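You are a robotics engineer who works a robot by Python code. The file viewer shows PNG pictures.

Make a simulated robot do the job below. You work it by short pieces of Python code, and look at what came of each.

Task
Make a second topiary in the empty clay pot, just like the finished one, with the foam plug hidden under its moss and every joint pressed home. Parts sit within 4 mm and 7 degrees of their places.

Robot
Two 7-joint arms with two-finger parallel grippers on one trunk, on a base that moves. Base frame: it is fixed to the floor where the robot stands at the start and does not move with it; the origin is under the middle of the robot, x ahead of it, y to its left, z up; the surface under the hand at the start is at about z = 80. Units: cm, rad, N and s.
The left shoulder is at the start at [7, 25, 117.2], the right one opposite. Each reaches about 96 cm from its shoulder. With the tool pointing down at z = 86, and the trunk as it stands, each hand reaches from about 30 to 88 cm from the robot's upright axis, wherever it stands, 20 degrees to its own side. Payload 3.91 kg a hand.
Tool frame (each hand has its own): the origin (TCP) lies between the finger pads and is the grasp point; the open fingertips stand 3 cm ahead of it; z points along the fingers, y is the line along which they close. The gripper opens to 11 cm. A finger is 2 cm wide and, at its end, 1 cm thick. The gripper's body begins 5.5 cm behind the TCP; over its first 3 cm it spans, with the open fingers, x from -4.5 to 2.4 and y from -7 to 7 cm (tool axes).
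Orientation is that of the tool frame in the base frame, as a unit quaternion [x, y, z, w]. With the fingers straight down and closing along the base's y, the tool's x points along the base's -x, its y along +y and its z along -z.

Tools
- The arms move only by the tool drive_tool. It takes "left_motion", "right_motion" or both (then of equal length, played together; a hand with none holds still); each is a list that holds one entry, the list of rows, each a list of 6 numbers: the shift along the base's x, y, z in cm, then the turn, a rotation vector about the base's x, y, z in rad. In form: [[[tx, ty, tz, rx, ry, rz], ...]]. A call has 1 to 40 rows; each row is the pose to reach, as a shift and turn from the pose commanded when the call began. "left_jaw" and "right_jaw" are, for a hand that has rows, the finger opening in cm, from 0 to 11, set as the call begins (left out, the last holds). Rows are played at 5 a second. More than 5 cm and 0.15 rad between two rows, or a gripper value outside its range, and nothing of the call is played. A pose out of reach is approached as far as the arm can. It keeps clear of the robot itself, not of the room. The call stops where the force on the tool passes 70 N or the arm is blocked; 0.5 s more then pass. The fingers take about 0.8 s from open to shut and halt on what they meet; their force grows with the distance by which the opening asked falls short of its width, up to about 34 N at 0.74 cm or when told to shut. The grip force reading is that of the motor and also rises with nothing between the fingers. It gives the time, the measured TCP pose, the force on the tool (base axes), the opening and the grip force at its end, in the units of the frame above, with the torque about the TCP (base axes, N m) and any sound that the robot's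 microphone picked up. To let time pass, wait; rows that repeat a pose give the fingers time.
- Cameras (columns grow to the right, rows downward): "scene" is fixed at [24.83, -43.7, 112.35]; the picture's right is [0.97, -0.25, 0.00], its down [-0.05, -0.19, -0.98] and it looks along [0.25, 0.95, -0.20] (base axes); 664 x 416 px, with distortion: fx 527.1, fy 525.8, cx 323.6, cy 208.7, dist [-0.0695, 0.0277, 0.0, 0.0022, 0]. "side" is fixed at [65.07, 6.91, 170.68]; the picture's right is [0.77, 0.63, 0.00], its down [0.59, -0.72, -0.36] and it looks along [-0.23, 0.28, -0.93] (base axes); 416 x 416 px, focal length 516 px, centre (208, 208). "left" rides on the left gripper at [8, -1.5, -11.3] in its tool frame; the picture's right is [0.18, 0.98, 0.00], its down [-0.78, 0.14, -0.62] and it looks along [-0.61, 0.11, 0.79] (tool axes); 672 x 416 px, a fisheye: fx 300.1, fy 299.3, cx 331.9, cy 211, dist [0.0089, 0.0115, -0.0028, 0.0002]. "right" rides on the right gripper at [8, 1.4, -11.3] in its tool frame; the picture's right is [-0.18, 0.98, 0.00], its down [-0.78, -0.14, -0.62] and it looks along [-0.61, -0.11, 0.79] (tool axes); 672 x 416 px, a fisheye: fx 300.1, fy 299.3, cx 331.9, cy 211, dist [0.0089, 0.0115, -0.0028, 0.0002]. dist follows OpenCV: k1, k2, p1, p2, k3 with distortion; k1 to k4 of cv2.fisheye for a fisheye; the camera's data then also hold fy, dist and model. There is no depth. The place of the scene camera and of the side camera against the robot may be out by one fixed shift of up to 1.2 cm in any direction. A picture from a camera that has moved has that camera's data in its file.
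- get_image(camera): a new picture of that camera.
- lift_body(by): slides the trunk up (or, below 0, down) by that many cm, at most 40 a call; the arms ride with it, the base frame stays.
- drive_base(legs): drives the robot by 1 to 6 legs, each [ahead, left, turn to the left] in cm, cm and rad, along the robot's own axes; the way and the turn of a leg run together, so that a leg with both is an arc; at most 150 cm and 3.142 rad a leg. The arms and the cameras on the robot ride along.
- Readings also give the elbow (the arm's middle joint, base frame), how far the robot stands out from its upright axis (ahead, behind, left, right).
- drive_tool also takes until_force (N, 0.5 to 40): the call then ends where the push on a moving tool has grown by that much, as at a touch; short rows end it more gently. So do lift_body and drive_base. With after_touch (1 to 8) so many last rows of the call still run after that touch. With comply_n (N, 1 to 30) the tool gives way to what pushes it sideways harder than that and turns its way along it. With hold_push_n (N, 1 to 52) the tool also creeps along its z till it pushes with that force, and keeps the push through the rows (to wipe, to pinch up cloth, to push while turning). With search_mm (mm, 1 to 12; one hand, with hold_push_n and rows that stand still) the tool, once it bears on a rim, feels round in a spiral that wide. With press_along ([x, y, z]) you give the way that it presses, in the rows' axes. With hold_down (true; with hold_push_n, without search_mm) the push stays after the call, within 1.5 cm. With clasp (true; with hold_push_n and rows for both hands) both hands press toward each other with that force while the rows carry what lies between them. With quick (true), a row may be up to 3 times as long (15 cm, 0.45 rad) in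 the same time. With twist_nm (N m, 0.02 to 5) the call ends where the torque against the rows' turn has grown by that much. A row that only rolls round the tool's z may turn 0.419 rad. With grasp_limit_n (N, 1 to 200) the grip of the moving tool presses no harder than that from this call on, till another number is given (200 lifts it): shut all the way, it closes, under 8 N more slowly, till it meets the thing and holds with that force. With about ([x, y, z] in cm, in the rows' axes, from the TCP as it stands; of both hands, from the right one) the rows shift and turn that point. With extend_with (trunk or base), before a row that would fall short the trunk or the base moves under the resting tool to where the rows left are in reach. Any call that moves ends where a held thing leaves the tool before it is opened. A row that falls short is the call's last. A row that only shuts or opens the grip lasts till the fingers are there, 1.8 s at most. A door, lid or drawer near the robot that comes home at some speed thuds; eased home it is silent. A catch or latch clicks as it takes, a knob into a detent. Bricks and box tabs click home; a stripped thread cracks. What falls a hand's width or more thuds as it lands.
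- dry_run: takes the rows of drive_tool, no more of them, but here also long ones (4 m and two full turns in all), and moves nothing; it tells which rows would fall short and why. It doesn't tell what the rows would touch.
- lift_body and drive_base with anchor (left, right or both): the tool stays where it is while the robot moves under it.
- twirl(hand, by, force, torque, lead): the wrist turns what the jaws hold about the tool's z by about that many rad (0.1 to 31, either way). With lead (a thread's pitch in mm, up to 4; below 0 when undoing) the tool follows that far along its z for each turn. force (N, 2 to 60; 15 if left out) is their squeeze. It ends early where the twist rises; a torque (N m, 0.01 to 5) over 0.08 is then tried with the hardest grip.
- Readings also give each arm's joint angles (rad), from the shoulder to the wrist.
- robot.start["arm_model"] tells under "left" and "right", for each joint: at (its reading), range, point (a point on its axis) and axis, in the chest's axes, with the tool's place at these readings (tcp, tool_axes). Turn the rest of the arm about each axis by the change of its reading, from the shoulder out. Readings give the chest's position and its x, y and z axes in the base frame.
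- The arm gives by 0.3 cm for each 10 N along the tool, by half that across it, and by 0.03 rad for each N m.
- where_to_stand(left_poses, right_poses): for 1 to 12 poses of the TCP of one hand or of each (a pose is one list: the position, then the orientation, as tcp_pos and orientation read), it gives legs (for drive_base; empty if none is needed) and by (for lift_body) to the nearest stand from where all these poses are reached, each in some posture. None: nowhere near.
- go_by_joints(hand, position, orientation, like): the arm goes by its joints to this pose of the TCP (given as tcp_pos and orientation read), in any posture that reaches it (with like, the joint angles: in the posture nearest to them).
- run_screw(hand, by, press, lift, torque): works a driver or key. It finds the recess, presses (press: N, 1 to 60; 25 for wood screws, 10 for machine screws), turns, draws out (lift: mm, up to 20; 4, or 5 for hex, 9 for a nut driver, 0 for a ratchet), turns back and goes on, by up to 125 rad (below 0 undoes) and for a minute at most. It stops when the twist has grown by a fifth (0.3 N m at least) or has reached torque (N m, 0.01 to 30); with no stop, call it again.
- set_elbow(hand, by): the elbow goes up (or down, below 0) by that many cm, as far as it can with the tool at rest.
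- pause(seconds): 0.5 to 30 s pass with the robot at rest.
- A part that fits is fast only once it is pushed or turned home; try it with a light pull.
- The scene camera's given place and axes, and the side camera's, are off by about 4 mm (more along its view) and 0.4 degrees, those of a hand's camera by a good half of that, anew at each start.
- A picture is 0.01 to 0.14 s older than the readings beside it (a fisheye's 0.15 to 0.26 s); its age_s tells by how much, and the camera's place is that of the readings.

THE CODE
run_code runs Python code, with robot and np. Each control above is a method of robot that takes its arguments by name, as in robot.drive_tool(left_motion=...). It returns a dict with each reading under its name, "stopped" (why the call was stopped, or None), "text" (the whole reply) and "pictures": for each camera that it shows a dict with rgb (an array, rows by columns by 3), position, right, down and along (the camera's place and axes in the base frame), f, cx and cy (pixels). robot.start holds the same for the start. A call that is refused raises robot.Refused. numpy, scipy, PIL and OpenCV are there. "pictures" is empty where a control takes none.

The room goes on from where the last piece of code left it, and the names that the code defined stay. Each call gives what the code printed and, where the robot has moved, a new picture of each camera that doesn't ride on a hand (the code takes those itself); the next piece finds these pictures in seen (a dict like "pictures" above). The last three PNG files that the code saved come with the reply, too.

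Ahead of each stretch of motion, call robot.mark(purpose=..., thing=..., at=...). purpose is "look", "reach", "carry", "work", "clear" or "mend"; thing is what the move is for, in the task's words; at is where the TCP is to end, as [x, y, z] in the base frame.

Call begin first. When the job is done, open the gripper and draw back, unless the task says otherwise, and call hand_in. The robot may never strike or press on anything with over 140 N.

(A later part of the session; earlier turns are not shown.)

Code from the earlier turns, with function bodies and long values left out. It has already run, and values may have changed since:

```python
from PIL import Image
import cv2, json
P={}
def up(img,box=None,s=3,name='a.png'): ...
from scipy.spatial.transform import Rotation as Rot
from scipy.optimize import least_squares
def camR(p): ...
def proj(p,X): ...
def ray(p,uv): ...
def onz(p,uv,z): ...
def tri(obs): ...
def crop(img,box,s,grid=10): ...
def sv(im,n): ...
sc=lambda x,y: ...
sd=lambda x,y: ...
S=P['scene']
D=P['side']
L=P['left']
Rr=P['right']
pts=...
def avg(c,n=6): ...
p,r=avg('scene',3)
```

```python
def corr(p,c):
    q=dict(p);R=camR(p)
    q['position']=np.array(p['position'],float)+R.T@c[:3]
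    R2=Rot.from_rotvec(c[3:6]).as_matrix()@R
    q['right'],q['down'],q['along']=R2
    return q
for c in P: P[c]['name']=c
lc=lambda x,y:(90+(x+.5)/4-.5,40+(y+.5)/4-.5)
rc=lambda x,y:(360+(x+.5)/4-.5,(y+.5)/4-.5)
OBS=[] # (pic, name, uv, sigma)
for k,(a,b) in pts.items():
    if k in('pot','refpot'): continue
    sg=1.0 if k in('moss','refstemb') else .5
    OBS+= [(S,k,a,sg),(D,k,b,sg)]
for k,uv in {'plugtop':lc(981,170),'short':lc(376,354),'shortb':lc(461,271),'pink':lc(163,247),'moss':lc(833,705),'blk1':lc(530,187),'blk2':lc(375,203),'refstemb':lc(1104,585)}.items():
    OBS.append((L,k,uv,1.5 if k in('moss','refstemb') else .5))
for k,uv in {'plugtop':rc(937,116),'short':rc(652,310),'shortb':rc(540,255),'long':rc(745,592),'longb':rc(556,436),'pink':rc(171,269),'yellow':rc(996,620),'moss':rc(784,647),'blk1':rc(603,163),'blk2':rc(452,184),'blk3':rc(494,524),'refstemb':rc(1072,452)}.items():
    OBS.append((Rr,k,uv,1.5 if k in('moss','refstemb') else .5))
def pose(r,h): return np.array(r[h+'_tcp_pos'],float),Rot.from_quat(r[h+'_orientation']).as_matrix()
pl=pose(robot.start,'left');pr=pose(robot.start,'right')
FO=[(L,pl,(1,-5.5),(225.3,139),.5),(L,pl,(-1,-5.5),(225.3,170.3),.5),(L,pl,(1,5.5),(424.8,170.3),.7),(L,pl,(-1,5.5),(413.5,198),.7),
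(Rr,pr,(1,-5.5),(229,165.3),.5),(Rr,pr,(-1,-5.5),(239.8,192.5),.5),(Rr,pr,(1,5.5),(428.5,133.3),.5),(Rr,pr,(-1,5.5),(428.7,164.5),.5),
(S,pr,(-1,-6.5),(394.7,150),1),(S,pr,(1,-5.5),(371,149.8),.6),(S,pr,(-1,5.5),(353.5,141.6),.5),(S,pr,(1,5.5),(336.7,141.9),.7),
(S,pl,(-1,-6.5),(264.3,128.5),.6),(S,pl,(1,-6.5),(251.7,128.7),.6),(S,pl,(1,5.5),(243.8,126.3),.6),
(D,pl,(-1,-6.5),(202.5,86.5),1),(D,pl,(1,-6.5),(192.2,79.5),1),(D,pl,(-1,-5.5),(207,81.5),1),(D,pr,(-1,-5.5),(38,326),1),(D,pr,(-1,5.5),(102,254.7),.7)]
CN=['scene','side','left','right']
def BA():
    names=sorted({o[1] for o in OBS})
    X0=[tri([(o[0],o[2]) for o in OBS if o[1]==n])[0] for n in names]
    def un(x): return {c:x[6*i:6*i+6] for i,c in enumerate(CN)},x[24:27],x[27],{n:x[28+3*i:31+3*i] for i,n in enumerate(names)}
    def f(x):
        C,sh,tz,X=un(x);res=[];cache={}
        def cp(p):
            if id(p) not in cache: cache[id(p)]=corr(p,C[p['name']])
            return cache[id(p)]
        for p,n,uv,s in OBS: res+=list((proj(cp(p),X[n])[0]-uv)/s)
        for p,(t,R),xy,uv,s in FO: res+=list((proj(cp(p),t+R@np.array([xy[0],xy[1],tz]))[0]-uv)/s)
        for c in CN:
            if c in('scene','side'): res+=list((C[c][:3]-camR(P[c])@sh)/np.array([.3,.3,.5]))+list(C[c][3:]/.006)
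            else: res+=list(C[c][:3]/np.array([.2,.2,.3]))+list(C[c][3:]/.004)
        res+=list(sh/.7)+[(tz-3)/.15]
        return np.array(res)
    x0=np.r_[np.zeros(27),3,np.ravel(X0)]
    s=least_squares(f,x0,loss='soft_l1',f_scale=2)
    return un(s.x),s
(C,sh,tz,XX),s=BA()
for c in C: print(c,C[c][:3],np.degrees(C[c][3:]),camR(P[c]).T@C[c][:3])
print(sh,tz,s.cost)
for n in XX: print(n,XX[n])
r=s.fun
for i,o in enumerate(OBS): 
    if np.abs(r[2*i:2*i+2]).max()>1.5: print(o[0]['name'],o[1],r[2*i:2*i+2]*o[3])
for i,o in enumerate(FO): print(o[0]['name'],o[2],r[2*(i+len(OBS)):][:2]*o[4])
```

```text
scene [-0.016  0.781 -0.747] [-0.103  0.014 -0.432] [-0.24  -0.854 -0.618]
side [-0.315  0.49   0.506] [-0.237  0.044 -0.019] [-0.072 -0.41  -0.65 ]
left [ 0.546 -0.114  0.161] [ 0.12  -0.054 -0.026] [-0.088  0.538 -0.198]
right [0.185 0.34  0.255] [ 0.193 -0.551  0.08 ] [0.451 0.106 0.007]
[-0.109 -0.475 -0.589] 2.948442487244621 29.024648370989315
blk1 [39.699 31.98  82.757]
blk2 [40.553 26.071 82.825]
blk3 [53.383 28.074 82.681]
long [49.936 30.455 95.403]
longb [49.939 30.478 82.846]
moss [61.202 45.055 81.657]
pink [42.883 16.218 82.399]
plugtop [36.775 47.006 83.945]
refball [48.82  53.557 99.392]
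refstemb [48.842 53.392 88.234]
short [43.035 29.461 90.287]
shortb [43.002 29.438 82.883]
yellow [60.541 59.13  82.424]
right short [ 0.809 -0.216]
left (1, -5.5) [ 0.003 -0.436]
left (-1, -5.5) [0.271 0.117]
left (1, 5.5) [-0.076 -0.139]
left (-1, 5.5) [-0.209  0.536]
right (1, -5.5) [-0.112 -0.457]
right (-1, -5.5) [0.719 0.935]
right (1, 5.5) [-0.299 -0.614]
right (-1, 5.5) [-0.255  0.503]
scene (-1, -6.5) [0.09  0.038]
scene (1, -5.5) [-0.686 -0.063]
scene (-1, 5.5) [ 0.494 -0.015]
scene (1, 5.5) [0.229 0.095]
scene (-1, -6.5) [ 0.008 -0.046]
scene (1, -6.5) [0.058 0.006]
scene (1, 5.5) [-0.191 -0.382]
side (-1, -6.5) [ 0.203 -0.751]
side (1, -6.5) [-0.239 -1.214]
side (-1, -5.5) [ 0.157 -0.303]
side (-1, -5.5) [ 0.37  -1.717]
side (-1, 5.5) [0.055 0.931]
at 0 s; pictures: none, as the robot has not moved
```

```python
cc=lambda p:corr(p,C[p['name']])
Sc,Dc,Lc,Rc=[cc(p) for p in (S,D,L,Rr)]
TH=np.linspace(0,2*np.pi,361)
def circ(c,r,th=TH): return np.stack([c[0]+r*np.cos(th),c[1]+r*np.sin(th),np.full_like(th,c[2])],1)
def cdist(p,c,r,uvs):
    q=proj(p,circ(c,r)); out=[]
    a=q[:-1];b=q[1:];d=b-a;n=np.stack([d[:,1],-d[:,0]],1);n/=np.linalg.norm(n,axis=1)[:,None]
    for uv in uvs:
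        i=np.argmin(np.linalg.norm((a+b)/2-uv,axis=1)); out.append((np.array(uv)-a[i])@n[i])
    return np.array(out)
def Z(x0,y0,s,ox=0): return lambda l:[(x0+(x-ox+.5)/s-.5,y0+(y+.5)/s-.5) for x,y in l]
zd=Z(278,305,10);zs=Z(460,248,10,700)
rimo_d=zd([(335,94),(590,345),(345,597),(92,345),(520,172),(518,522)])
rimi_d=zd([(340,126),(559,345),(345,562),(185,192),(495,192)])
pl_d=zd([(325,154),(522,352),(330,551),(462,212),(465,492)])
so_d=zd([(320,218),(459,357),(320,498),(181,357),(418,258),(222,258)])
fl_d=zd([(290,285),(430,400)])
rimo_s=zs([(812,160),(1315,195),(1040,98),(900,110),(1200,120)])
rimi_s=zs([(846,155),(1275,180),(1060,231),(940,212),(1190,222)])
pl_s=zs([(1040,197),(940,202),(1170,214)])
bot_s=zs([(1060,640),(940,626),(870,590),(1160,634),(1215,595)])
def f(x):
    cx,cy,zr,ro,ri,zp,rp,rs,zb,rb,zf=x
    return np.r_[cdist(Dc,(cx,cy,zr-.1),ro,rimo_d),cdist(Dc,(cx,cy,zr),ri,rimi_d),cdist(Dc,(cx,cy,zp),rp,pl_d),cdist(Dc,(cx,cy,zp),rs,so_d),cdist(Dc,(cx,cy,zf),rs,fl_d),
      cdist(Sc,(cx,cy,zr-.1),ro,rimo_s),cdist(Sc,(cx,cy,zr),ri,rimi_s),cdist(Sc,(cx,cy,zp),rp,pl_s),cdist(Sc,(cx,cy,zb),rb,bot_s)]
s=least_squares(f,[70.7,25.2,87,4,3.5,85,3.2,2.2,79.7,3,82]);print('pot',s.x,np.abs(s.fun).max())
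zd=Z(208,115,14);zs=Z(242,248,14,560)
def f(x):
    cx,cy,zt,r,rh,zb=x
    return np.r_[cdist(Dc,(cx,cy,zt),r,zd([(293,127),(452,268),(293,410),(133,268)])),cdist(Dc,(cx,cy,zt),rh,zd([(293,220),(351,270),(293,319),(236,268)])),cdist(Dc,(cx,cy,zb),r,zd([(282,544),(180,508),(385,507)])),
     cdist(Sc,(cx,cy,zt),r,zs([(662,190),(1004,185),(830,140),(830,233)])),cdist(Sc,(cx,cy,zb),r,zs([(835,531),(720,515),(950,513)]))]
s=least_squares(f,[36.8,47,84,2,.7,79.8]);print('plug',s.x,np.abs(s.fun).max())
sv(np.hstack([crop(D['rgb'],(303,202,348,247),14,10),crop(S['rgb'],(368,248,413,293),14,10)]),'a.png')
sv(np.hstack([crop(S['rgb'],(290,150,345,275),8,10),crop(S['rgb'],(305,200,385,325),8,10)]),'b.png')
sv(np.hstack([crop(D['rgb'],(118,252,173,307),12,10),crop(S['rgb'],(315,308,370,363),12,10)]),'c.png')
```

```text
pot [70.766 25.227 86.834  3.869  3.341 85.308  3.102  2.197 79.911  2.797 80.595] 2.523123898625516
plug [36.73  47.141 83.845  2.175  0.776 79.924] 0.5004423334089741
at 0 s; pictures: a.png, b.png, c.png
```

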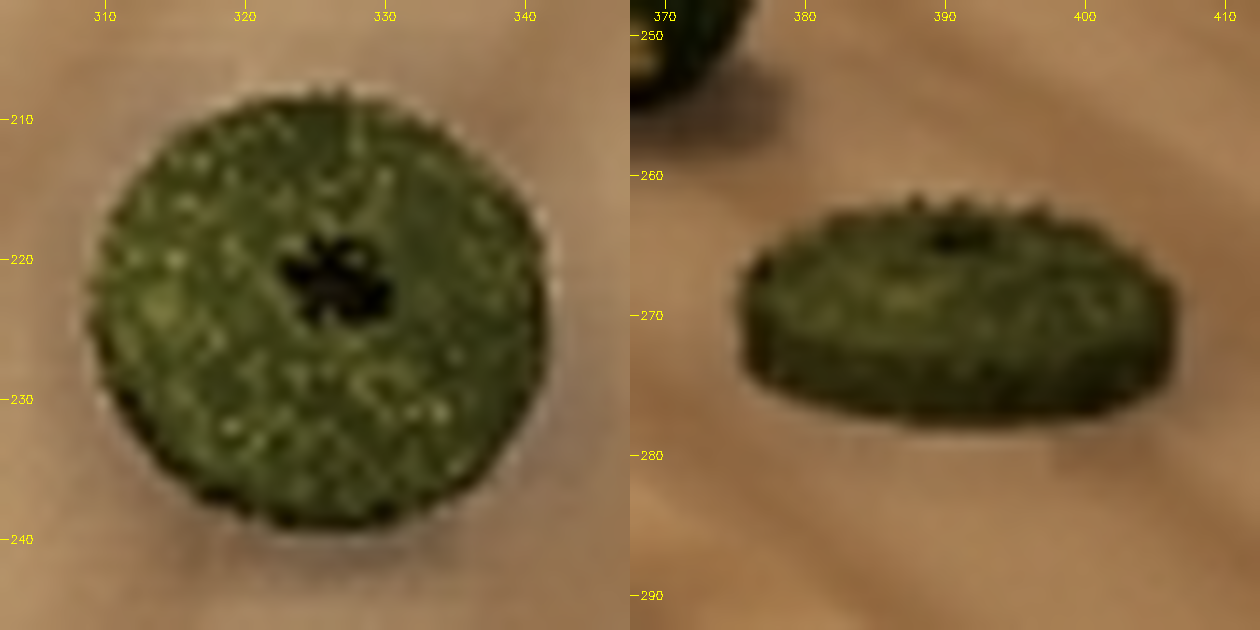

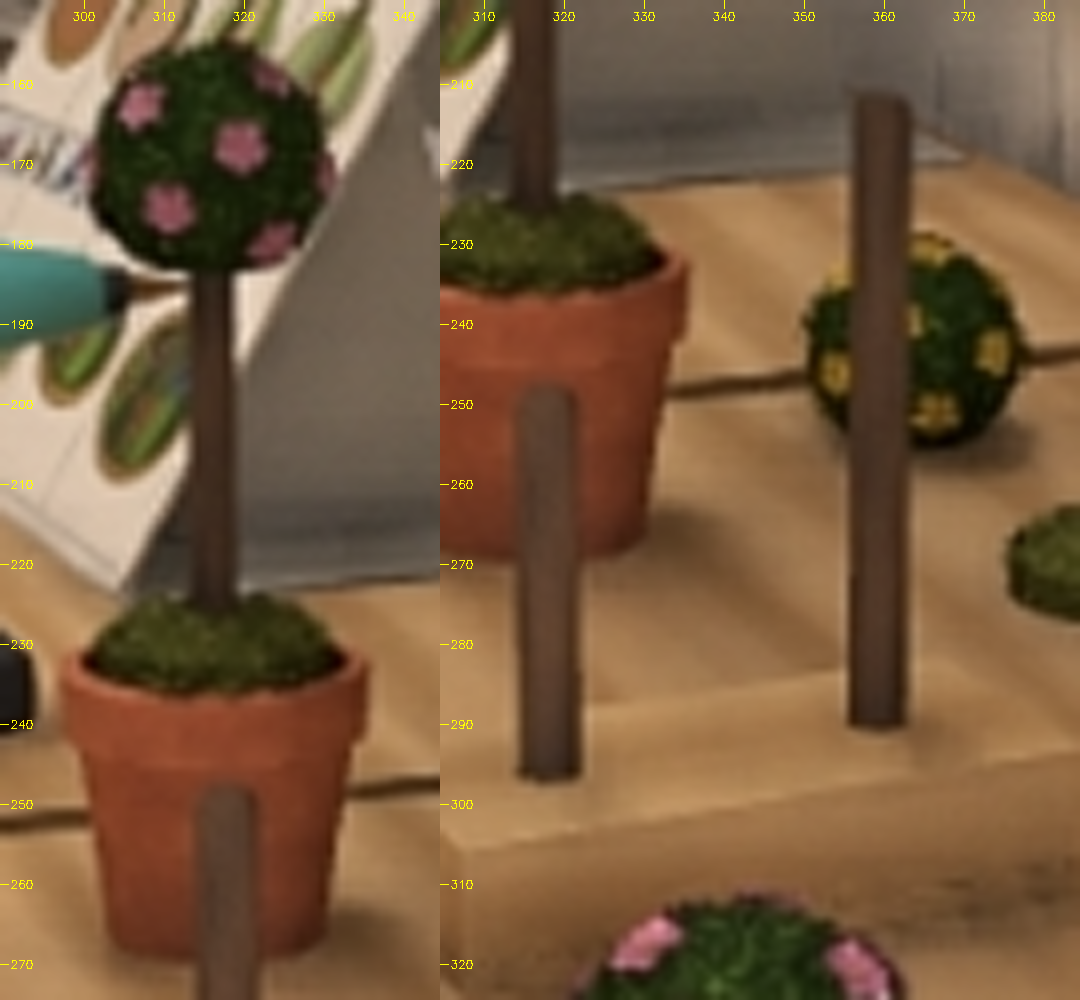

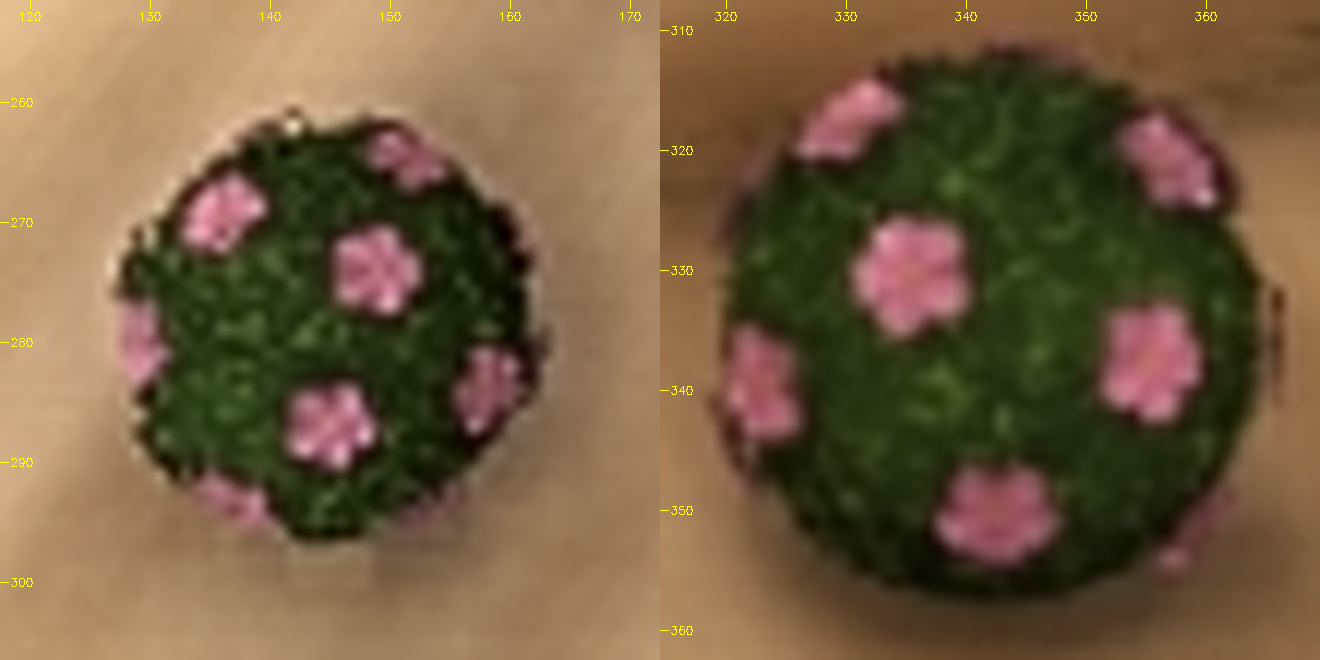

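```python
def f(x,pr_=False):
    cx,cy,zr,ro,ri,zp,rp,rs,zb,rb=x
    l=[cdist(Dc,(cx,cy,zr-.1),ro,rimo_d),cdist(Dc,(cx,cy,zr),ri,rimi_d),cdist(Dc,(cx,cy,zp),rp,pl_d),cdist(Dc,(cx,cy,zp),rs,so_d),
      cdist(Sc,(cx,cy,zr-.1),ro,rimo_s),cdist(Sc,(cx,cy,zr),ri,rimi_s),cdist(Sc,(cx,cy,zp),rp,pl_s),cdist(Sc,(cx,cy,zb),rb,bot_s)]
    if pr_:
        for a in l: print(a)
    return np.concatenate(l)
s=least_squares(f,[70.7,25.2,87,4,3.5,85,3.2,2.2,79.7,3]);print('pot',s.x);f(s.x,True);pot=s.x
for zf in (81,82,82.5,83,83.5): print(zf,cdist(Dc,(pot[0],pot[1],zf),pot[7],fl_d))
zd=Z(303,202,14);zs=Z(368,248,14,630)
def f(x):
    cx,cy,r,zb,zt=x
    return np.r_[cdist(Dc,(cx,cy,zt),r,zd([(320,95),(548,310),(90,310),(490,165),(160,155)])),cdist(Dc,(cx,cy,zb),r,zd([(320,534),(160,475),(475,478)])),
     cdist(Sc,(cx,cy,zb),r,zs([(960,428),(820,412),(1110,412)])),cdist(Sc,(cx,cy,zt),r,zs([(740,300),(1178,300),(960,360)]))]
s=least_squares(f,[61.2,45,3,79.9,81]);print('moss',s.x,s.fun)
def zat(p,uv,xy):
    o,d=ray(p,uv);t=(np.array(xy)-o[:2])@d[:2]/(d[:2]@d[:2]);return o+t*d
zs=Z(290,150,8)
for n,uv in zip(['balltop','ballL','ballR','ballbot','mosstop','rimL','rimR','stemL','stemR'],zs([(210,42),(90,160),(330,160),(212,270),(214,603),(60,660),(368,660),(191,450),(235,450)])): print(n,zat(Sc,uv,(48.83,53.45)))
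zs=Z(305,200,8,440)
for n,uv in zip(['top','L','R','b'],zs([(882,98),(851,520),(909,520),(878,722)])): print(n,zat(Sc,uv,(49.94,30.47)))
zs=Z(315,308,12,660)
for n,uv in zip(['top','L','R','b'],zs([(990,55),(722,330),(1260,330),(990,600)])): print(n,zat(Sc,uv,(42.88,16.22)))
t0=pl[0]
for tgt in [(36.75,47.05,85.5),(70.77,25.2,105),(70.77,25.2,88),(61.2,45,83),(49.9,30.5,96),(42.9,16.2,84)]:
    print(tgt,robot.dry_run(left_motion=[[list(np.array(tgt)-t0)+[0,0,0]]])['text'])
```

```text
pot [70.73  25.225 86.848  3.875  3.343 85.31   3.117  2.196 79.934  2.82 ]
[ 0.122 -0.162 -0.194 -0.453 -0.768  0.804]
[ 0.072 -0.298 -0.325  0.439 -0.635]
[-0.168 -0.2    0.232 -0.727  0.821]
[ 0.523  0.378 -0.555 -0.769  0.115  0.318]
[ 0.597  0.024 -0.213  0.535 -0.371]
[ 0.533  0.478 -0.497 -0.477  0.222]
[-0.04   0.287 -0.427]
[ 0.219 -0.304  0.047  0.038 -0.008]
81 [ 3.04  -2.048]
82 [ 4.086 -0.894]
82.5 [ 4.583 -0.325]
83 [5.054 0.237]
83.5 [5.495 0.79 ]
moss [61.184 45.163  2.959 79.911 80.849] [ 0.138  0.095 -0.569 -0.476  0.503  0.39   0.002  0.223  0.003 -0.151 -0.006  0.056 -0.325  0.039]
balltop [ 48.787  53.461 102.158]
ballL [45.938 54.076 99.35 ]
ballR [51.543 52.698 99.292]
ballbot [48.781 53.462 96.629]
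mosstop [48.747 53.471 88.347]
rimL [45.02  54.238 86.98 ]
rimR [52.379 52.433 86.894]
stemL [48.24  53.592 92.19 ]
stemR [49.281 53.336 92.179]
top [49.953 30.466 95.446]
L [49.43  30.639 87.002]
R [50.5   30.276 87.017]
b [49.955 30.465 82.835]
top [42.835 16.234 85.524]
L [40.03  16.936 82.386]
R [45.573 15.276 82.432]
b [42.832 16.235 79.163]
(36.75, 47.05, 85.5) every row is in reach
(70.77, 25.2, 105) left hand would fall short: row 1 (row 1: joint 1, 2 at its end (1 is at the shoulder); short by 1.1 cm and 0.0 rad; another posture of the arm reaches the last pose; with extend_with the robot looks for a place from which the rows are in reach)
(70.77, 25.2, 88) left hand would fall short: row 1 (row 1: joint 1, 2 at its end (1 is at the shoulder); short by 6.9 cm and 0.0 rad; another posture of the arm reaches the last pose; with extend_with the robot looks for a place from which the rows are in reach)
(61.2, 45, 83) every row is in reach
(49.9, 30.5, 96) every row is in reach
(42.9, 16.2, 84) left hand would fall short: row 1 (row 1: joint 1, 2 at its end (1 is at the shoulder); short by 2.9 cm and 0.0 rad; another posture of the arm reaches the last pose; with extend_with the robot looks for a place from which the rows are in reach)
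at 0 s; pictures: scene, side
```

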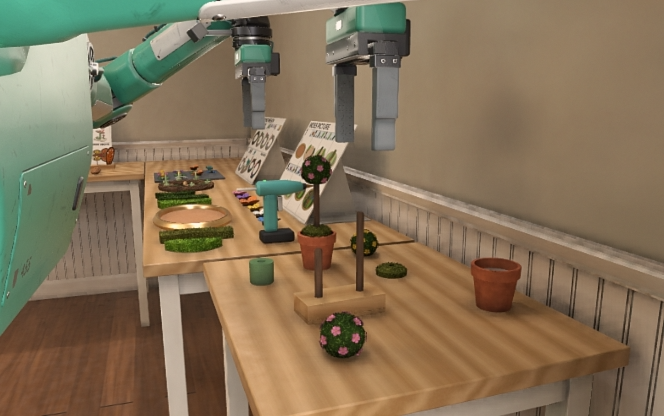

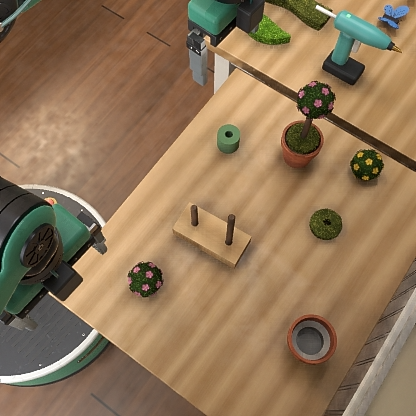

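```python
AM=robot.start['arm_model']
def fk(h,q,r=robot.start,dz=0):
    m=AM[h];R=np.eye(3);t=np.zeros(3);ps=[]
    for i in range(7):
        p=np.array(m['point'][i]);a=np.array(m['axis'][i]);a=a/np.linalg.norm(a)
        ps.append(R@p+t)
        Ri=Rot.from_rotvec(a*(q[i]-m['at'][i])).as_matrix()
        t=t+R@(p-Ri@p);R=R@Ri
    A=np.array(r['chest axes']).T;c=np.array(r['chest position'])+[0,0,dz]
    return c+A@(R@np.array(m['tcp'])+t),A@R@np.array(m['tool_axes']).T,np.array([c+A@p for p in ps])
q0=np.array(robot.start['left_joint angles'])
print(fk('left',q0))
RD=np.diag([-1.,1,-1])
def Ryaw(y): return Rot.from_rotvec([0,0,y]).as_matrix()@RD
def ik(h,pos,R,qi,ez=None,dz=0):
    lo,hi=np.array(AM[h]['range']).T
    def f(q):
        t,Rq,ps=fk(h,q,dz=dz)
        return np.r_[t-pos,30*Rot.from_matrix(Rq@R.T).as_rotvec(),0.05*(q-qi),0 if ez is None else .1*(ps[3][2]-ez)]
    s=least_squares(f,np.clip(qi,lo+1e-3,hi-1e-3),bounds=(lo,hi));return s.x,np.abs(s.fun[:6]).max()
def segd(a,b,p):
    t=np.clip((p-a)@(b-a)/((b-a)@(b-a)),0,1);return np.linalg.norm(a+t*(b-a)-p)
RB=np.array([48.8,53.5,99.35])
T=[(36.75,47.05,95),(36.75,47.05,85.5),(70.75,25.2,105),(70.75,25.2,89),(61.2,45.1,83.2),(49.9,30.5,94),(42.9,16.2,84)]
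for ez in (115,122,130):
    print('ez',ez)
    qi=np.array([1.5,1.2,2.0,2.2,1.7,-1.5,.6])
    for t in T:
        q,e=ik('left',np.array(t),RD,qi,ez);ps=fk('left',q)[2];qi=q
        print(t,q,round(e,2),ps[3],round(segd(ps[4],ps[5],RB),1))
```

```text
(array([ 35.502,  45.846, 111.192]), array([[-1.   ,  0.   ,  0.003],
       [ 0.   ,  1.   ,  0.002],
       [-0.003,  0.002, -1.   ]]), array([[  6.9  ,  17.5  , 117.177],
       [  6.9  ,  25.06 , 117.173],
       [  6.778,  36.989, 115.892],
       [  8.264,  64.937, 113.821],
       [ 17.688,  59.943, 119.333],
       [ 35.447,  45.815, 130.193],
       [ 35.467,  45.83 , 124.692]]))
ez 115
(36.75, 47.05, 95) [ 1.571 -0.401  1.67   2.237  1.632  1.498  1.303] 0.22 [ 44.498  11.277 116.977] 20.0
(36.75, 47.05, 85.5) [ 1.531 -0.367  1.922  2.182  1.817  1.296  1.286] 0.0 [ 44.85   12.463 114.998] 14.6
(70.75, 25.2, 105) [ 2.137 -0.401  2.47   1.265  0.83   1.21   2.665] 0.21 [ 39.228  10.591 135.862] 43.5
(70.75, 25.2, 89) [ 1.883 -0.401  2.465  1.256  0.967  0.996  2.607] 0.12 [ 42.883  10.599 127.16 ] 36.9
(61.2, 45.1, 83.2) [ 1.532 -0.323  1.91   1.472  1.574  1.217  1.986] 0.0 [ 45.373  14.163 115.015] 15.2
(49.9, 30.5, 94) [ 2.237 -0.401  2.566  2.016  1.158  0.805  2.021] 1.87 [ 37.212  10.448 138.885] 24.5
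(42.9, 16.2, 84) [ 1.977 -0.401  2.566  2.093  1.592  0.942  1.641] 12.48 [ 41.777  10.448 130.355] 20.4
ez 122
(36.75, 47.05, 95) [ 1.711 -0.389  1.8    2.241  1.577  1.353  1.304] 0.0 [ 44.336  11.693 122.022] 20.0
(36.75, 47.05, 85.5) [ 1.721 -0.282  2.104  2.182  1.741  1.087  1.239] 0.0 [ 45.512  15.598 121.996] 14.6
(70.75, 25.2, 105) [ 2.141 -0.401  2.475  1.269  0.826  1.206  2.666] 0.14 [ 39.152  10.583 135.988] 43.5
(70.75, 25.2, 89) [ 1.888 -0.401  2.47   1.261  0.963  0.991  2.607] 0.05 [ 42.838  10.59  127.311] 36.8
(61.2, 45.1, 83.2) [ 1.724 -0.224  2.212  1.472  1.325  0.993  2.017] 0.0 [ 45.976  17.755 122.008] 15.2
(49.9, 30.5, 94) [ 2.239 -0.401  2.566  2.017  1.158  0.805  2.021] 1.88 [ 37.181  10.448 138.928] 24.5
(42.9, 16.2, 84) [ 1.979 -0.401  2.566  2.094  1.591  0.942  1.641] 12.49 [ 41.753  10.448 130.42 ] 20.4
ez 130
(36.75, 47.05, 95) [ 1.932 -0.318  2.004  2.241  1.48   1.118  1.315] 0.0 [ 43.27   14.295 130.02 ] 20.0
(36.75, 47.05, 85.5) [ 1.932 -0.13   2.305  2.182  1.644  0.814  1.198] 0.0 [ 44.658  21.365 129.995] 14.6
(70.75, 25.2, 105) [ 2.146 -0.401  2.481  1.274  0.822  1.201  2.667] 0.06 [ 39.065  10.575 136.129] 43.5
(70.75, 25.2, 89) [ 1.925 -0.357  2.566  1.265  0.86   0.941  2.651] 0.01 [ 42.982  12.098 128.738] 36.8
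(61.2, 45.1, 83.2) [ 1.914 -0.022  2.566  1.472  0.899  0.725  2.19 ] 0.01 [ 45.136  25.296 129.077] 15.2
(49.9, 30.5, 94) [ 2.24  -0.401  2.566  2.018  1.157  0.805  2.021] 1.88 [ 37.146  10.448 138.977] 24.5
(42.9, 16.2, 84) [ 1.981 -0.401  2.566  2.096  1.59   0.942  1.642] 12.5 [ 41.724  10.448 130.494] 20.4
at 0 s; pictures: none, as the robot has not moved
```

```python
rng=np.random.default_rng(0)
lo,hi=np.array(AM['left']['range']).T
for ez in (114,124,132):
    print('ez',ez)
    qi=np.array([1.5,1.2,-1.2,2.2,1.7,-1.5,.6])
    for t in T:
        q,e=ik('left',np.array(t),RD,qi,ez);ps=fk('left',q)[2];qi=q
        print(t,q,round(e,2),ps[3],round(segd(ps[4],ps[5],RB),1))
print('from start')
for ez in (None,):
    qi=q0
    for t in T:
        q,e=ik('left',np.array(t),RD,qi,ez);ps=fk('left',q)[2];qi=q
        print(t,q,round(e,2),ps[3],round(segd(ps[4],ps[5],RB),1))
sols=[]
for i in range(40):
    q,e=ik('left',np.array(T[0]),RD,rng.uniform(lo,hi),124)
    if e<.05 and not any(np.abs(q-s).max()<.2 for s in sols): sols.append(q);print(q,fk('left',q)[2][3])
```

```text
ez 114
(36.75, 47.05, 95) [ 2.148  1.709 -2.199  2.241  1.478 -1.574  0.556] 0.0 [  4.282  64.893 114.062] 20.0
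(36.75, 47.05, 85.5) [ 2.215  1.663 -2.566  2.182  1.317 -1.317  0.58 ] 0.0 [  5.832  64.98  114.272] 14.6
(70.75, 25.2, 105) [ 1.458  0.577 -1.181  1.278  1.379 -1.854  0.654] 0.0 [ 41.29   45.333 114.032] 22.4
(70.75, 25.2, 89) [ 1.483  0.605 -1.667  1.264  1.545 -1.41   0.665] 0.0 [ 40.789  46.154 113.988] 18.3
(61.2, 45.1, 83.2) [ 1.445  1.036 -1.781  1.472  1.536 -1.248  0.448] 0.0 [ 28.731  58.478 113.998] 7.7
(49.9, 30.5, 94) [ 1.406  1.089 -1.489  2.048  1.474 -1.549  0.956] 0.0 [ 26.955  59.574 114.007] 18.7
(42.9, 16.2, 84) [ 1.488  0.756 -1.907  2.167  1.291 -1.284  1.462] 0.0 [ 37.14   51.116 113.992] 19.1
ez 124
(36.75, 47.05, 95) [ 0.421  1.769 -0.636  2.241  1.587 -1.297  0.567] 0.0 [  5.625  64.5   123.965] 20.0
(36.75, 47.05, 85.5) [-0.225  1.773 -0.303  2.182  1.423 -1.024  0.644] 0.0 [ 10.421  64.359 123.989] 14.6
(70.75, 25.2, 105) [-1.152  2.566  1.032  1.325  1.988 -1.364  0.614] 0.75 [ 38.815  45.393 130.254] 32.4
(70.75, 25.2, 89) [-1.152  2.566  0.693  1.5    2.031 -0.916  0.632] 3.8 [ 38.804  45.763 129.687] 26.7
(61.2, 45.1, 83.2) [-1.152  2.399  0.389  1.473  2.124 -0.784  0.304] 0.02 [ 35.04   51.538 127.669] 12.9
(49.9, 30.5, 94) [-1.152  2.138  0.934  2.048  1.647 -1.226  0.96 ] 0.0 [ 28.257  57.92  125.374] 23.0
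(42.9, 16.2, 84) [-1.152  2.566  0.664  2.208  1.469 -0.797  1.509] 1.81 [ 38.796  45.802 129.643] 28.3
ez 132
(36.75, 47.05, 95) [ 0.041  1.968 -0.4    2.241  1.69  -1.057  0.549] 0.0 [  8.14   62.242 131.978] 20.0
(36.75, 47.05, 85.5) [-0.452  2.034 -0.253  2.182  1.528 -0.735  0.68 ] 0.0 [ 16.248  61.063 131.994] 14.6
(70.75, 25.2, 105) [-1.152  2.566  1.033  1.325  1.988 -1.364  0.614] 0.75 [ 38.815  45.393 130.254] 32.4
(70.75, 25.2, 89) [-1.152  2.566  0.693  1.5    2.031 -0.916  0.632] 3.8 [ 38.804  45.763 129.687] 26.7
(61.2, 45.1, 83.2) [-1.094  2.566  0.149  1.472  2.459 -0.644  0.117] 0.01 [ 37.758  46.589 130.862] 14.1
(49.9, 30.5, 94) [-0.925  2.277  0.616  2.047  1.771 -1.02   0.928] 0.0 [ 29.312  54.735 132.014] 25.2
(42.9, 16.2, 84) [-1.152  2.566  0.664  2.208  1.469 -0.797  1.509] 1.8 [ 38.796  45.802 129.643] 28.3
from start
(36.75, 47.05, 95) [-0.34   1.243  0.438  2.241  1.373 -1.821  0.52 ] 0.0 [  4.59   63.201 105.207] 20.0
(36.75, 47.05, 85.5) [-0.386  1.165  0.248  2.182  1.17  -1.653  0.466] 0.0 [  2.928  61.994 102.226] 14.6
(70.75, 25.2, 105) [-1.152  2.566  1.033  1.325  1.988 -1.364  0.614] 0.75 [ 38.815  45.393 130.254] 32.4
(70.75, 25.2, 89) [-1.152  2.566  0.693  1.5    2.031 -0.916  0.632] 3.8 [ 38.804  45.763 129.687] 26.7
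(61.2, 45.1, 83.2) [-1.152  2.401  0.387  1.472  2.127 -0.782  0.303] 0.0 [ 35.085  51.483 127.688] 12.9
(49.9, 30.5, 94) [-0.745  2.559  0.277  2.047  2.048 -0.703  0.782] 0.0 [ 31.18   46.592 140.627] 26.8
(42.9, 16.2, 84) [-1.152  2.566  0.664  2.208  1.469 -0.797  1.509] 1.8 [ 38.796  45.802 129.643] 28.3
[ 1.767 -0.376  1.852  2.241 -1.587 -1.295 -1.837] [ 44.192  12.179 124.029]
[-1.152  1.448  1.085  2.24  -1.653  1.548 -2.582] [  4.416  64.967 115.042]
[ 0.42   1.77  -0.635  2.241 -1.554  1.297 -2.575] [  5.63   64.497 123.983]
[ 0.42   1.77  -0.635  2.241  1.587 -1.297  0.567] [  5.628  64.498 123.978]
[ 1.767 -0.376  1.851  2.241  1.555  1.296  1.304] [ 44.194  12.174 124.013]
[-1.152  1.448  1.085  2.24   1.489 -1.548  0.56 ] [  4.415  64.967 115.042]
at 0 s; pictures: none, as the robot has not moved
```

```python
X,e=tri([(Sc,(410,55)),(Dc,(63,301))]);print(X-pr[0],e)
print(onz(Dc,(82.5,279),X[2])-pr[0])
tg=np.array([36.75,47.05,92])
for ez in (116,117,118,119):
    q,e=ik('left',tg,RD,np.array([1.5,1.68,-1.6,2.24,1.5,-1.5,.56]),ez);print(ez,q,e)
q1,e=ik('left',tg,RD,np.array([1.5,1.68,-1.6,2.24,1.5,-1.5,.56]),118)
for a in np.linspace(0,1,11):
    t,R,ps=fk('left',q0+a*(q1-q0));print(t,R[:,2],ps[3])
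sv(crop(S['rgb'],(190,0,430,160),5,20),'a.png')
```

```text
[ 4.446 -1.485  6.004] [array([-0.6, -0.2]), array([0.3, 0.6])]
[4.314 1.499 6.004]
116 [ 1.759  1.676 -1.938  2.23   1.445 -1.441  0.566] 6.829211432091142e-05
117 [ 1.515  1.669 -1.71   2.23   1.455 -1.414  0.569] 1.0884618205864172e-05
118 [ 1.255  1.669 -1.466  2.23   1.466 -1.387  0.572] 7.747699821436527e-05
119 [ 1.005  1.675 -1.232  2.23   1.476 -1.359  0.575] 0.0002851146338755939
[ 35.502  45.846 111.192] [ 0.003  0.002 -1.   ] [  8.264  64.937 113.821]
[ 36.739  45.074 109.594] [ 0.002  0.006 -1.   ] [  8.874  64.963 114.501]
[ 37.715  44.548 107.935] [ 0.001  0.012 -1.   ] [  9.251  64.985 115.232]
[ 38.435  44.286 106.21 ] [ 0.001  0.019 -1.   ] [  9.392  65.005 115.969]
[ 38.903  44.285 104.414] [-0.     0.026 -1.   ] [  9.302  65.026 116.667]
[ 39.121  44.519 102.545] [-0.001  0.031 -1.   ] [  8.995  65.046 117.286]
[ 39.093  44.944 100.602] [-0.001  0.034 -0.999] [  8.49   65.065 117.785]
[38.827 45.494 98.58 ] [-0.001  0.033 -0.999] [  7.816  65.079 118.129]
[38.334 46.09  96.475] [-0.002  0.028 -1.   ] [  7.005  65.085 118.29 ]
[37.633 46.64  94.282] [-0.001  0.017 -1.   ] [  6.096  65.078 118.244]
[36.75 47.05 92.  ] [ 0. -0. -1.] [  5.131  65.053 117.974]
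at 0 s; pictures: a.png
```

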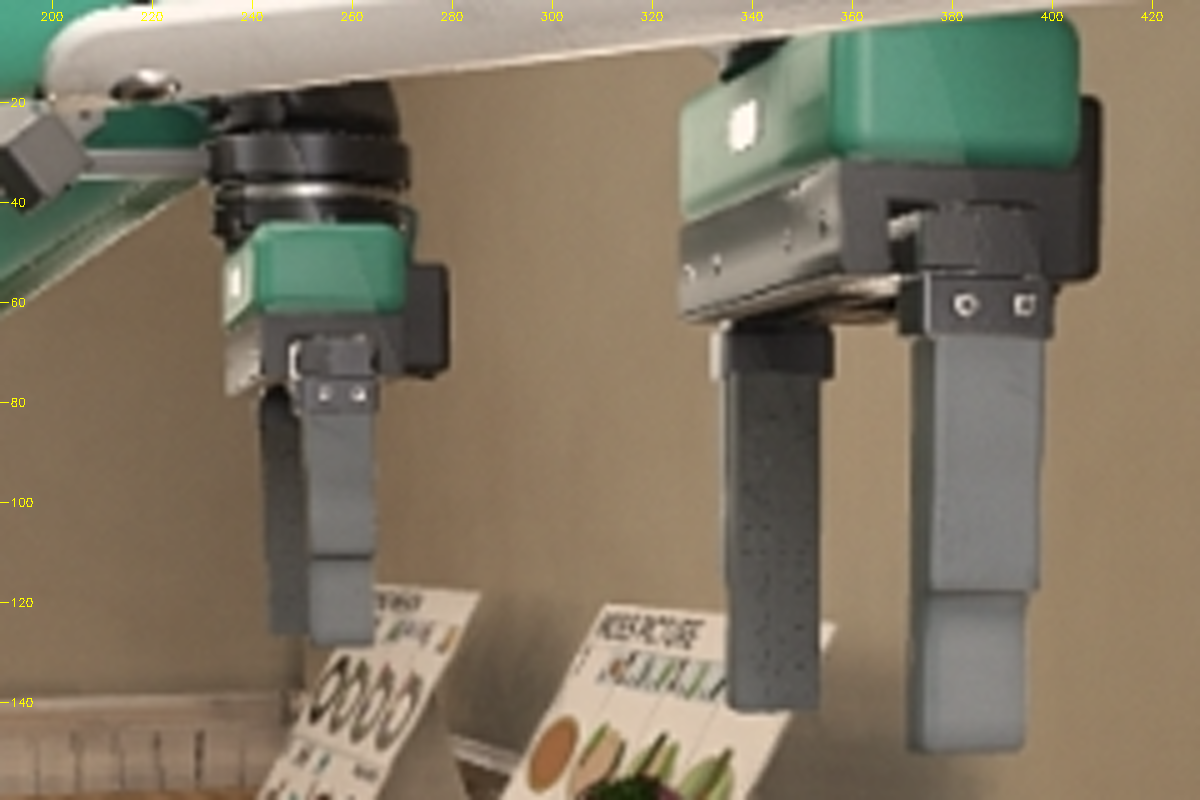

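```python
def show(r):
    print({k:r[k] for k in r if k in('stopped','time_s','chest position','robot x, y, heading') or k.startswith('left_')})
    extra=[l for l in r['text'].split('\n') if not l.startswith(('left_','right_','time_s','chest','robot x','stands','trunk'))]
    print(extra)
def pic(c):
    r=robot.get_image(camera=c);p=r['pictures'][c];p['name']=c;return p
robot.mark(purpose='reach',thing='foam plug',at=[36.75,47.05,85.7])
r=robot.go_by_joints(hand='left',position=[36.75,47.05,90.5],orientation=[0,1,0,0],like=[1.5,1.67,-1.75,2.22,1.45,-1.37,.57]);show(r)
print(r['text'])
L1=pic('left');S1=pic('scene');D1=pic('side');r1=r
print(L1['position'],L1['age_s'])
def over(p,curves,box,s,grid=20):
    im=crop(p['rgb'],box,s,grid);q=cc(p)
    for c in curves:
        uv=(proj(q,c)-box[:2]+.5)*s-.5
        for u in uv[::6] if len(uv)>100 else uv: cv2.circle(im,(int(round(u[0])),int(round(u[1]))),1,(255,0,255),-1)
    return im
sv(over(L1,[circ((36.75,47.05,83.9),2.1),circ((36.75,47.05,83.9),.7),circ((36.75,47.05,79.9),2.1)],(190,60,470,240),5),'a.png')
```

```text
{'stopped': None, 'time_s': 4.8, 'left_tcp_pos': [36.8, 47.11, 90.49], 'left_orientation': [0.0, 1.0, 0.0, -0.002], 'left_wrist_force': [-0.5, 0.2, 0.1], 'left_torque': [-0.01, -0.02, 0.01], 'left_grip_width': 11.01, 'left_finger_force': 0.0, 'left_joint angles': [1.346, 1.669, -1.587, 2.234, 1.44, -1.37, 0.579], 'left_elbow': [5.25, 65.15, 117.38], 'robot x, y, heading': [-0.09, 0.53, 0.001], 'chest position': [0.33, 0.21, 117.06]}
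[]
time_s: 4.8
left_tcp_pos: [36.8, 47.11, 90.49]
left_orientation: [0.0, 1.0, 0.0, -0.002]
left_wrist_force: [-0.5, 0.2, 0.1]
left_torque: [-0.01, -0.02, 0.01]
left_grip_width: 11.01
left_finger_force: 0.0
left_joint angles: [1.346, 1.669, -1.587, 2.234, 1.44, -1.37, 0.579]
left_elbow: [5.25, 65.15, 117.38]
right_tcp_pos: [42.04, 6.74, 110.5]
right_orientation: [0.0, 1.0, -0.001, -0.001]
right_wrist_force: [-0.5, 0.1, -1.1]
right_torque: [0.0, 0.0, 0.0]
right_grip_width: 11.01
right_finger_force: 0.0
right_joint angles: [1.677, 0.157, -1.33, 1.888, -1.388, 1.78, -1.377]
right_elbow: [46.42, -29.52, 121.6]
trunk travel left (down, up): [-60.7, 33.3]
robot x, y, heading: [-0.09, 0.53, 0.001]
stands out: [53.6, 29.0, 72.4, 36.0]
chest position: [0.33, 0.21, 117.06]
chest axes: [[1.0, 0.0, -0.0029], [0.0, 1.0, -0.0019], [0.0029, 0.0019, 1.0]]
[ 28.81  45.61 101.93] 0.244
at 5 s; pictures: scene, side, a.png
```

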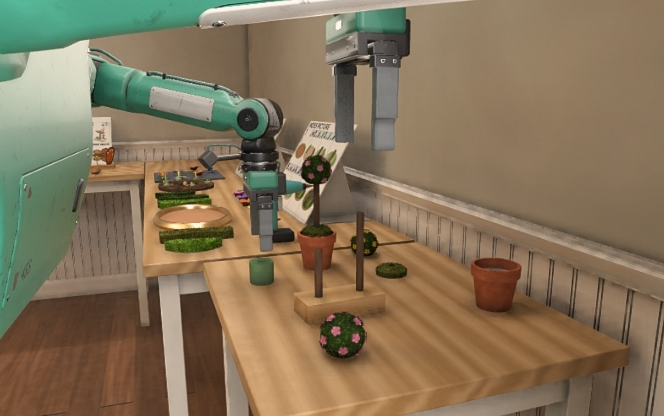

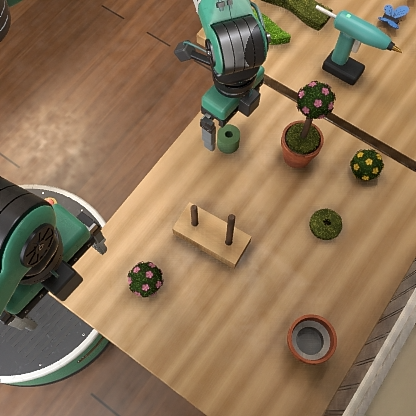

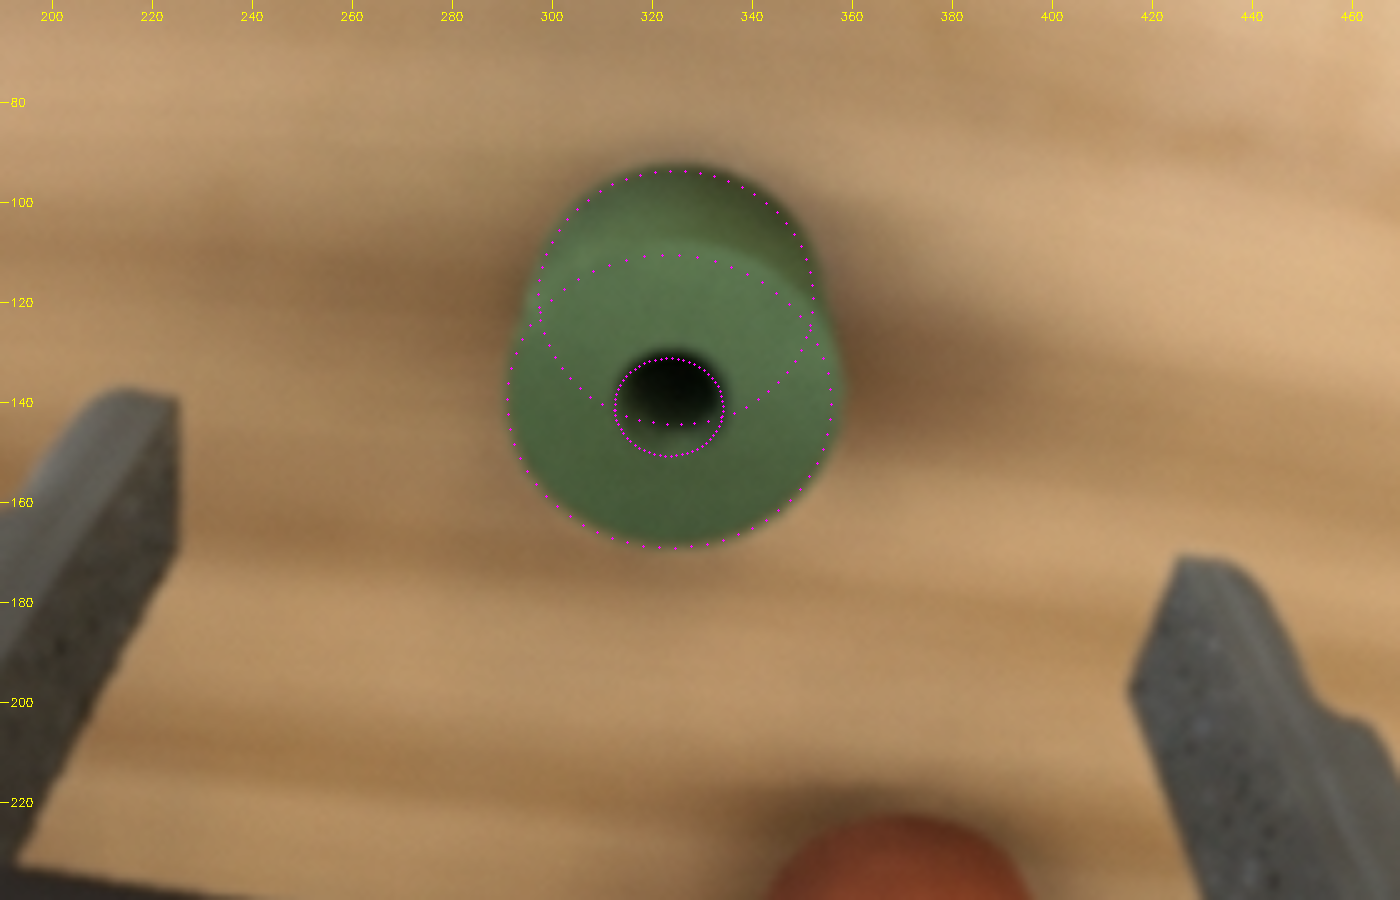

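```python
pl1=pose(r1,'left')
def fing(ps,w=11): 
    t,R=ps;return np.array([t+R@np.array([x,s*(w/2+d),2.95]) for x in(-1,1) for s in(-1,1) for d in(0,1)])
sv(over(L1,[np.array(list(XX.values()))],(0,60,240,280),5),'a.png')
sv(np.hstack([over(S1,[fing(pl1)],(235,210,295,290),11,10),over(D1,[fing(pl1)],(190,90,250,170),11,10)]),'b.png')
```

```text
at 5 s; pictures: a.png, b.png
```

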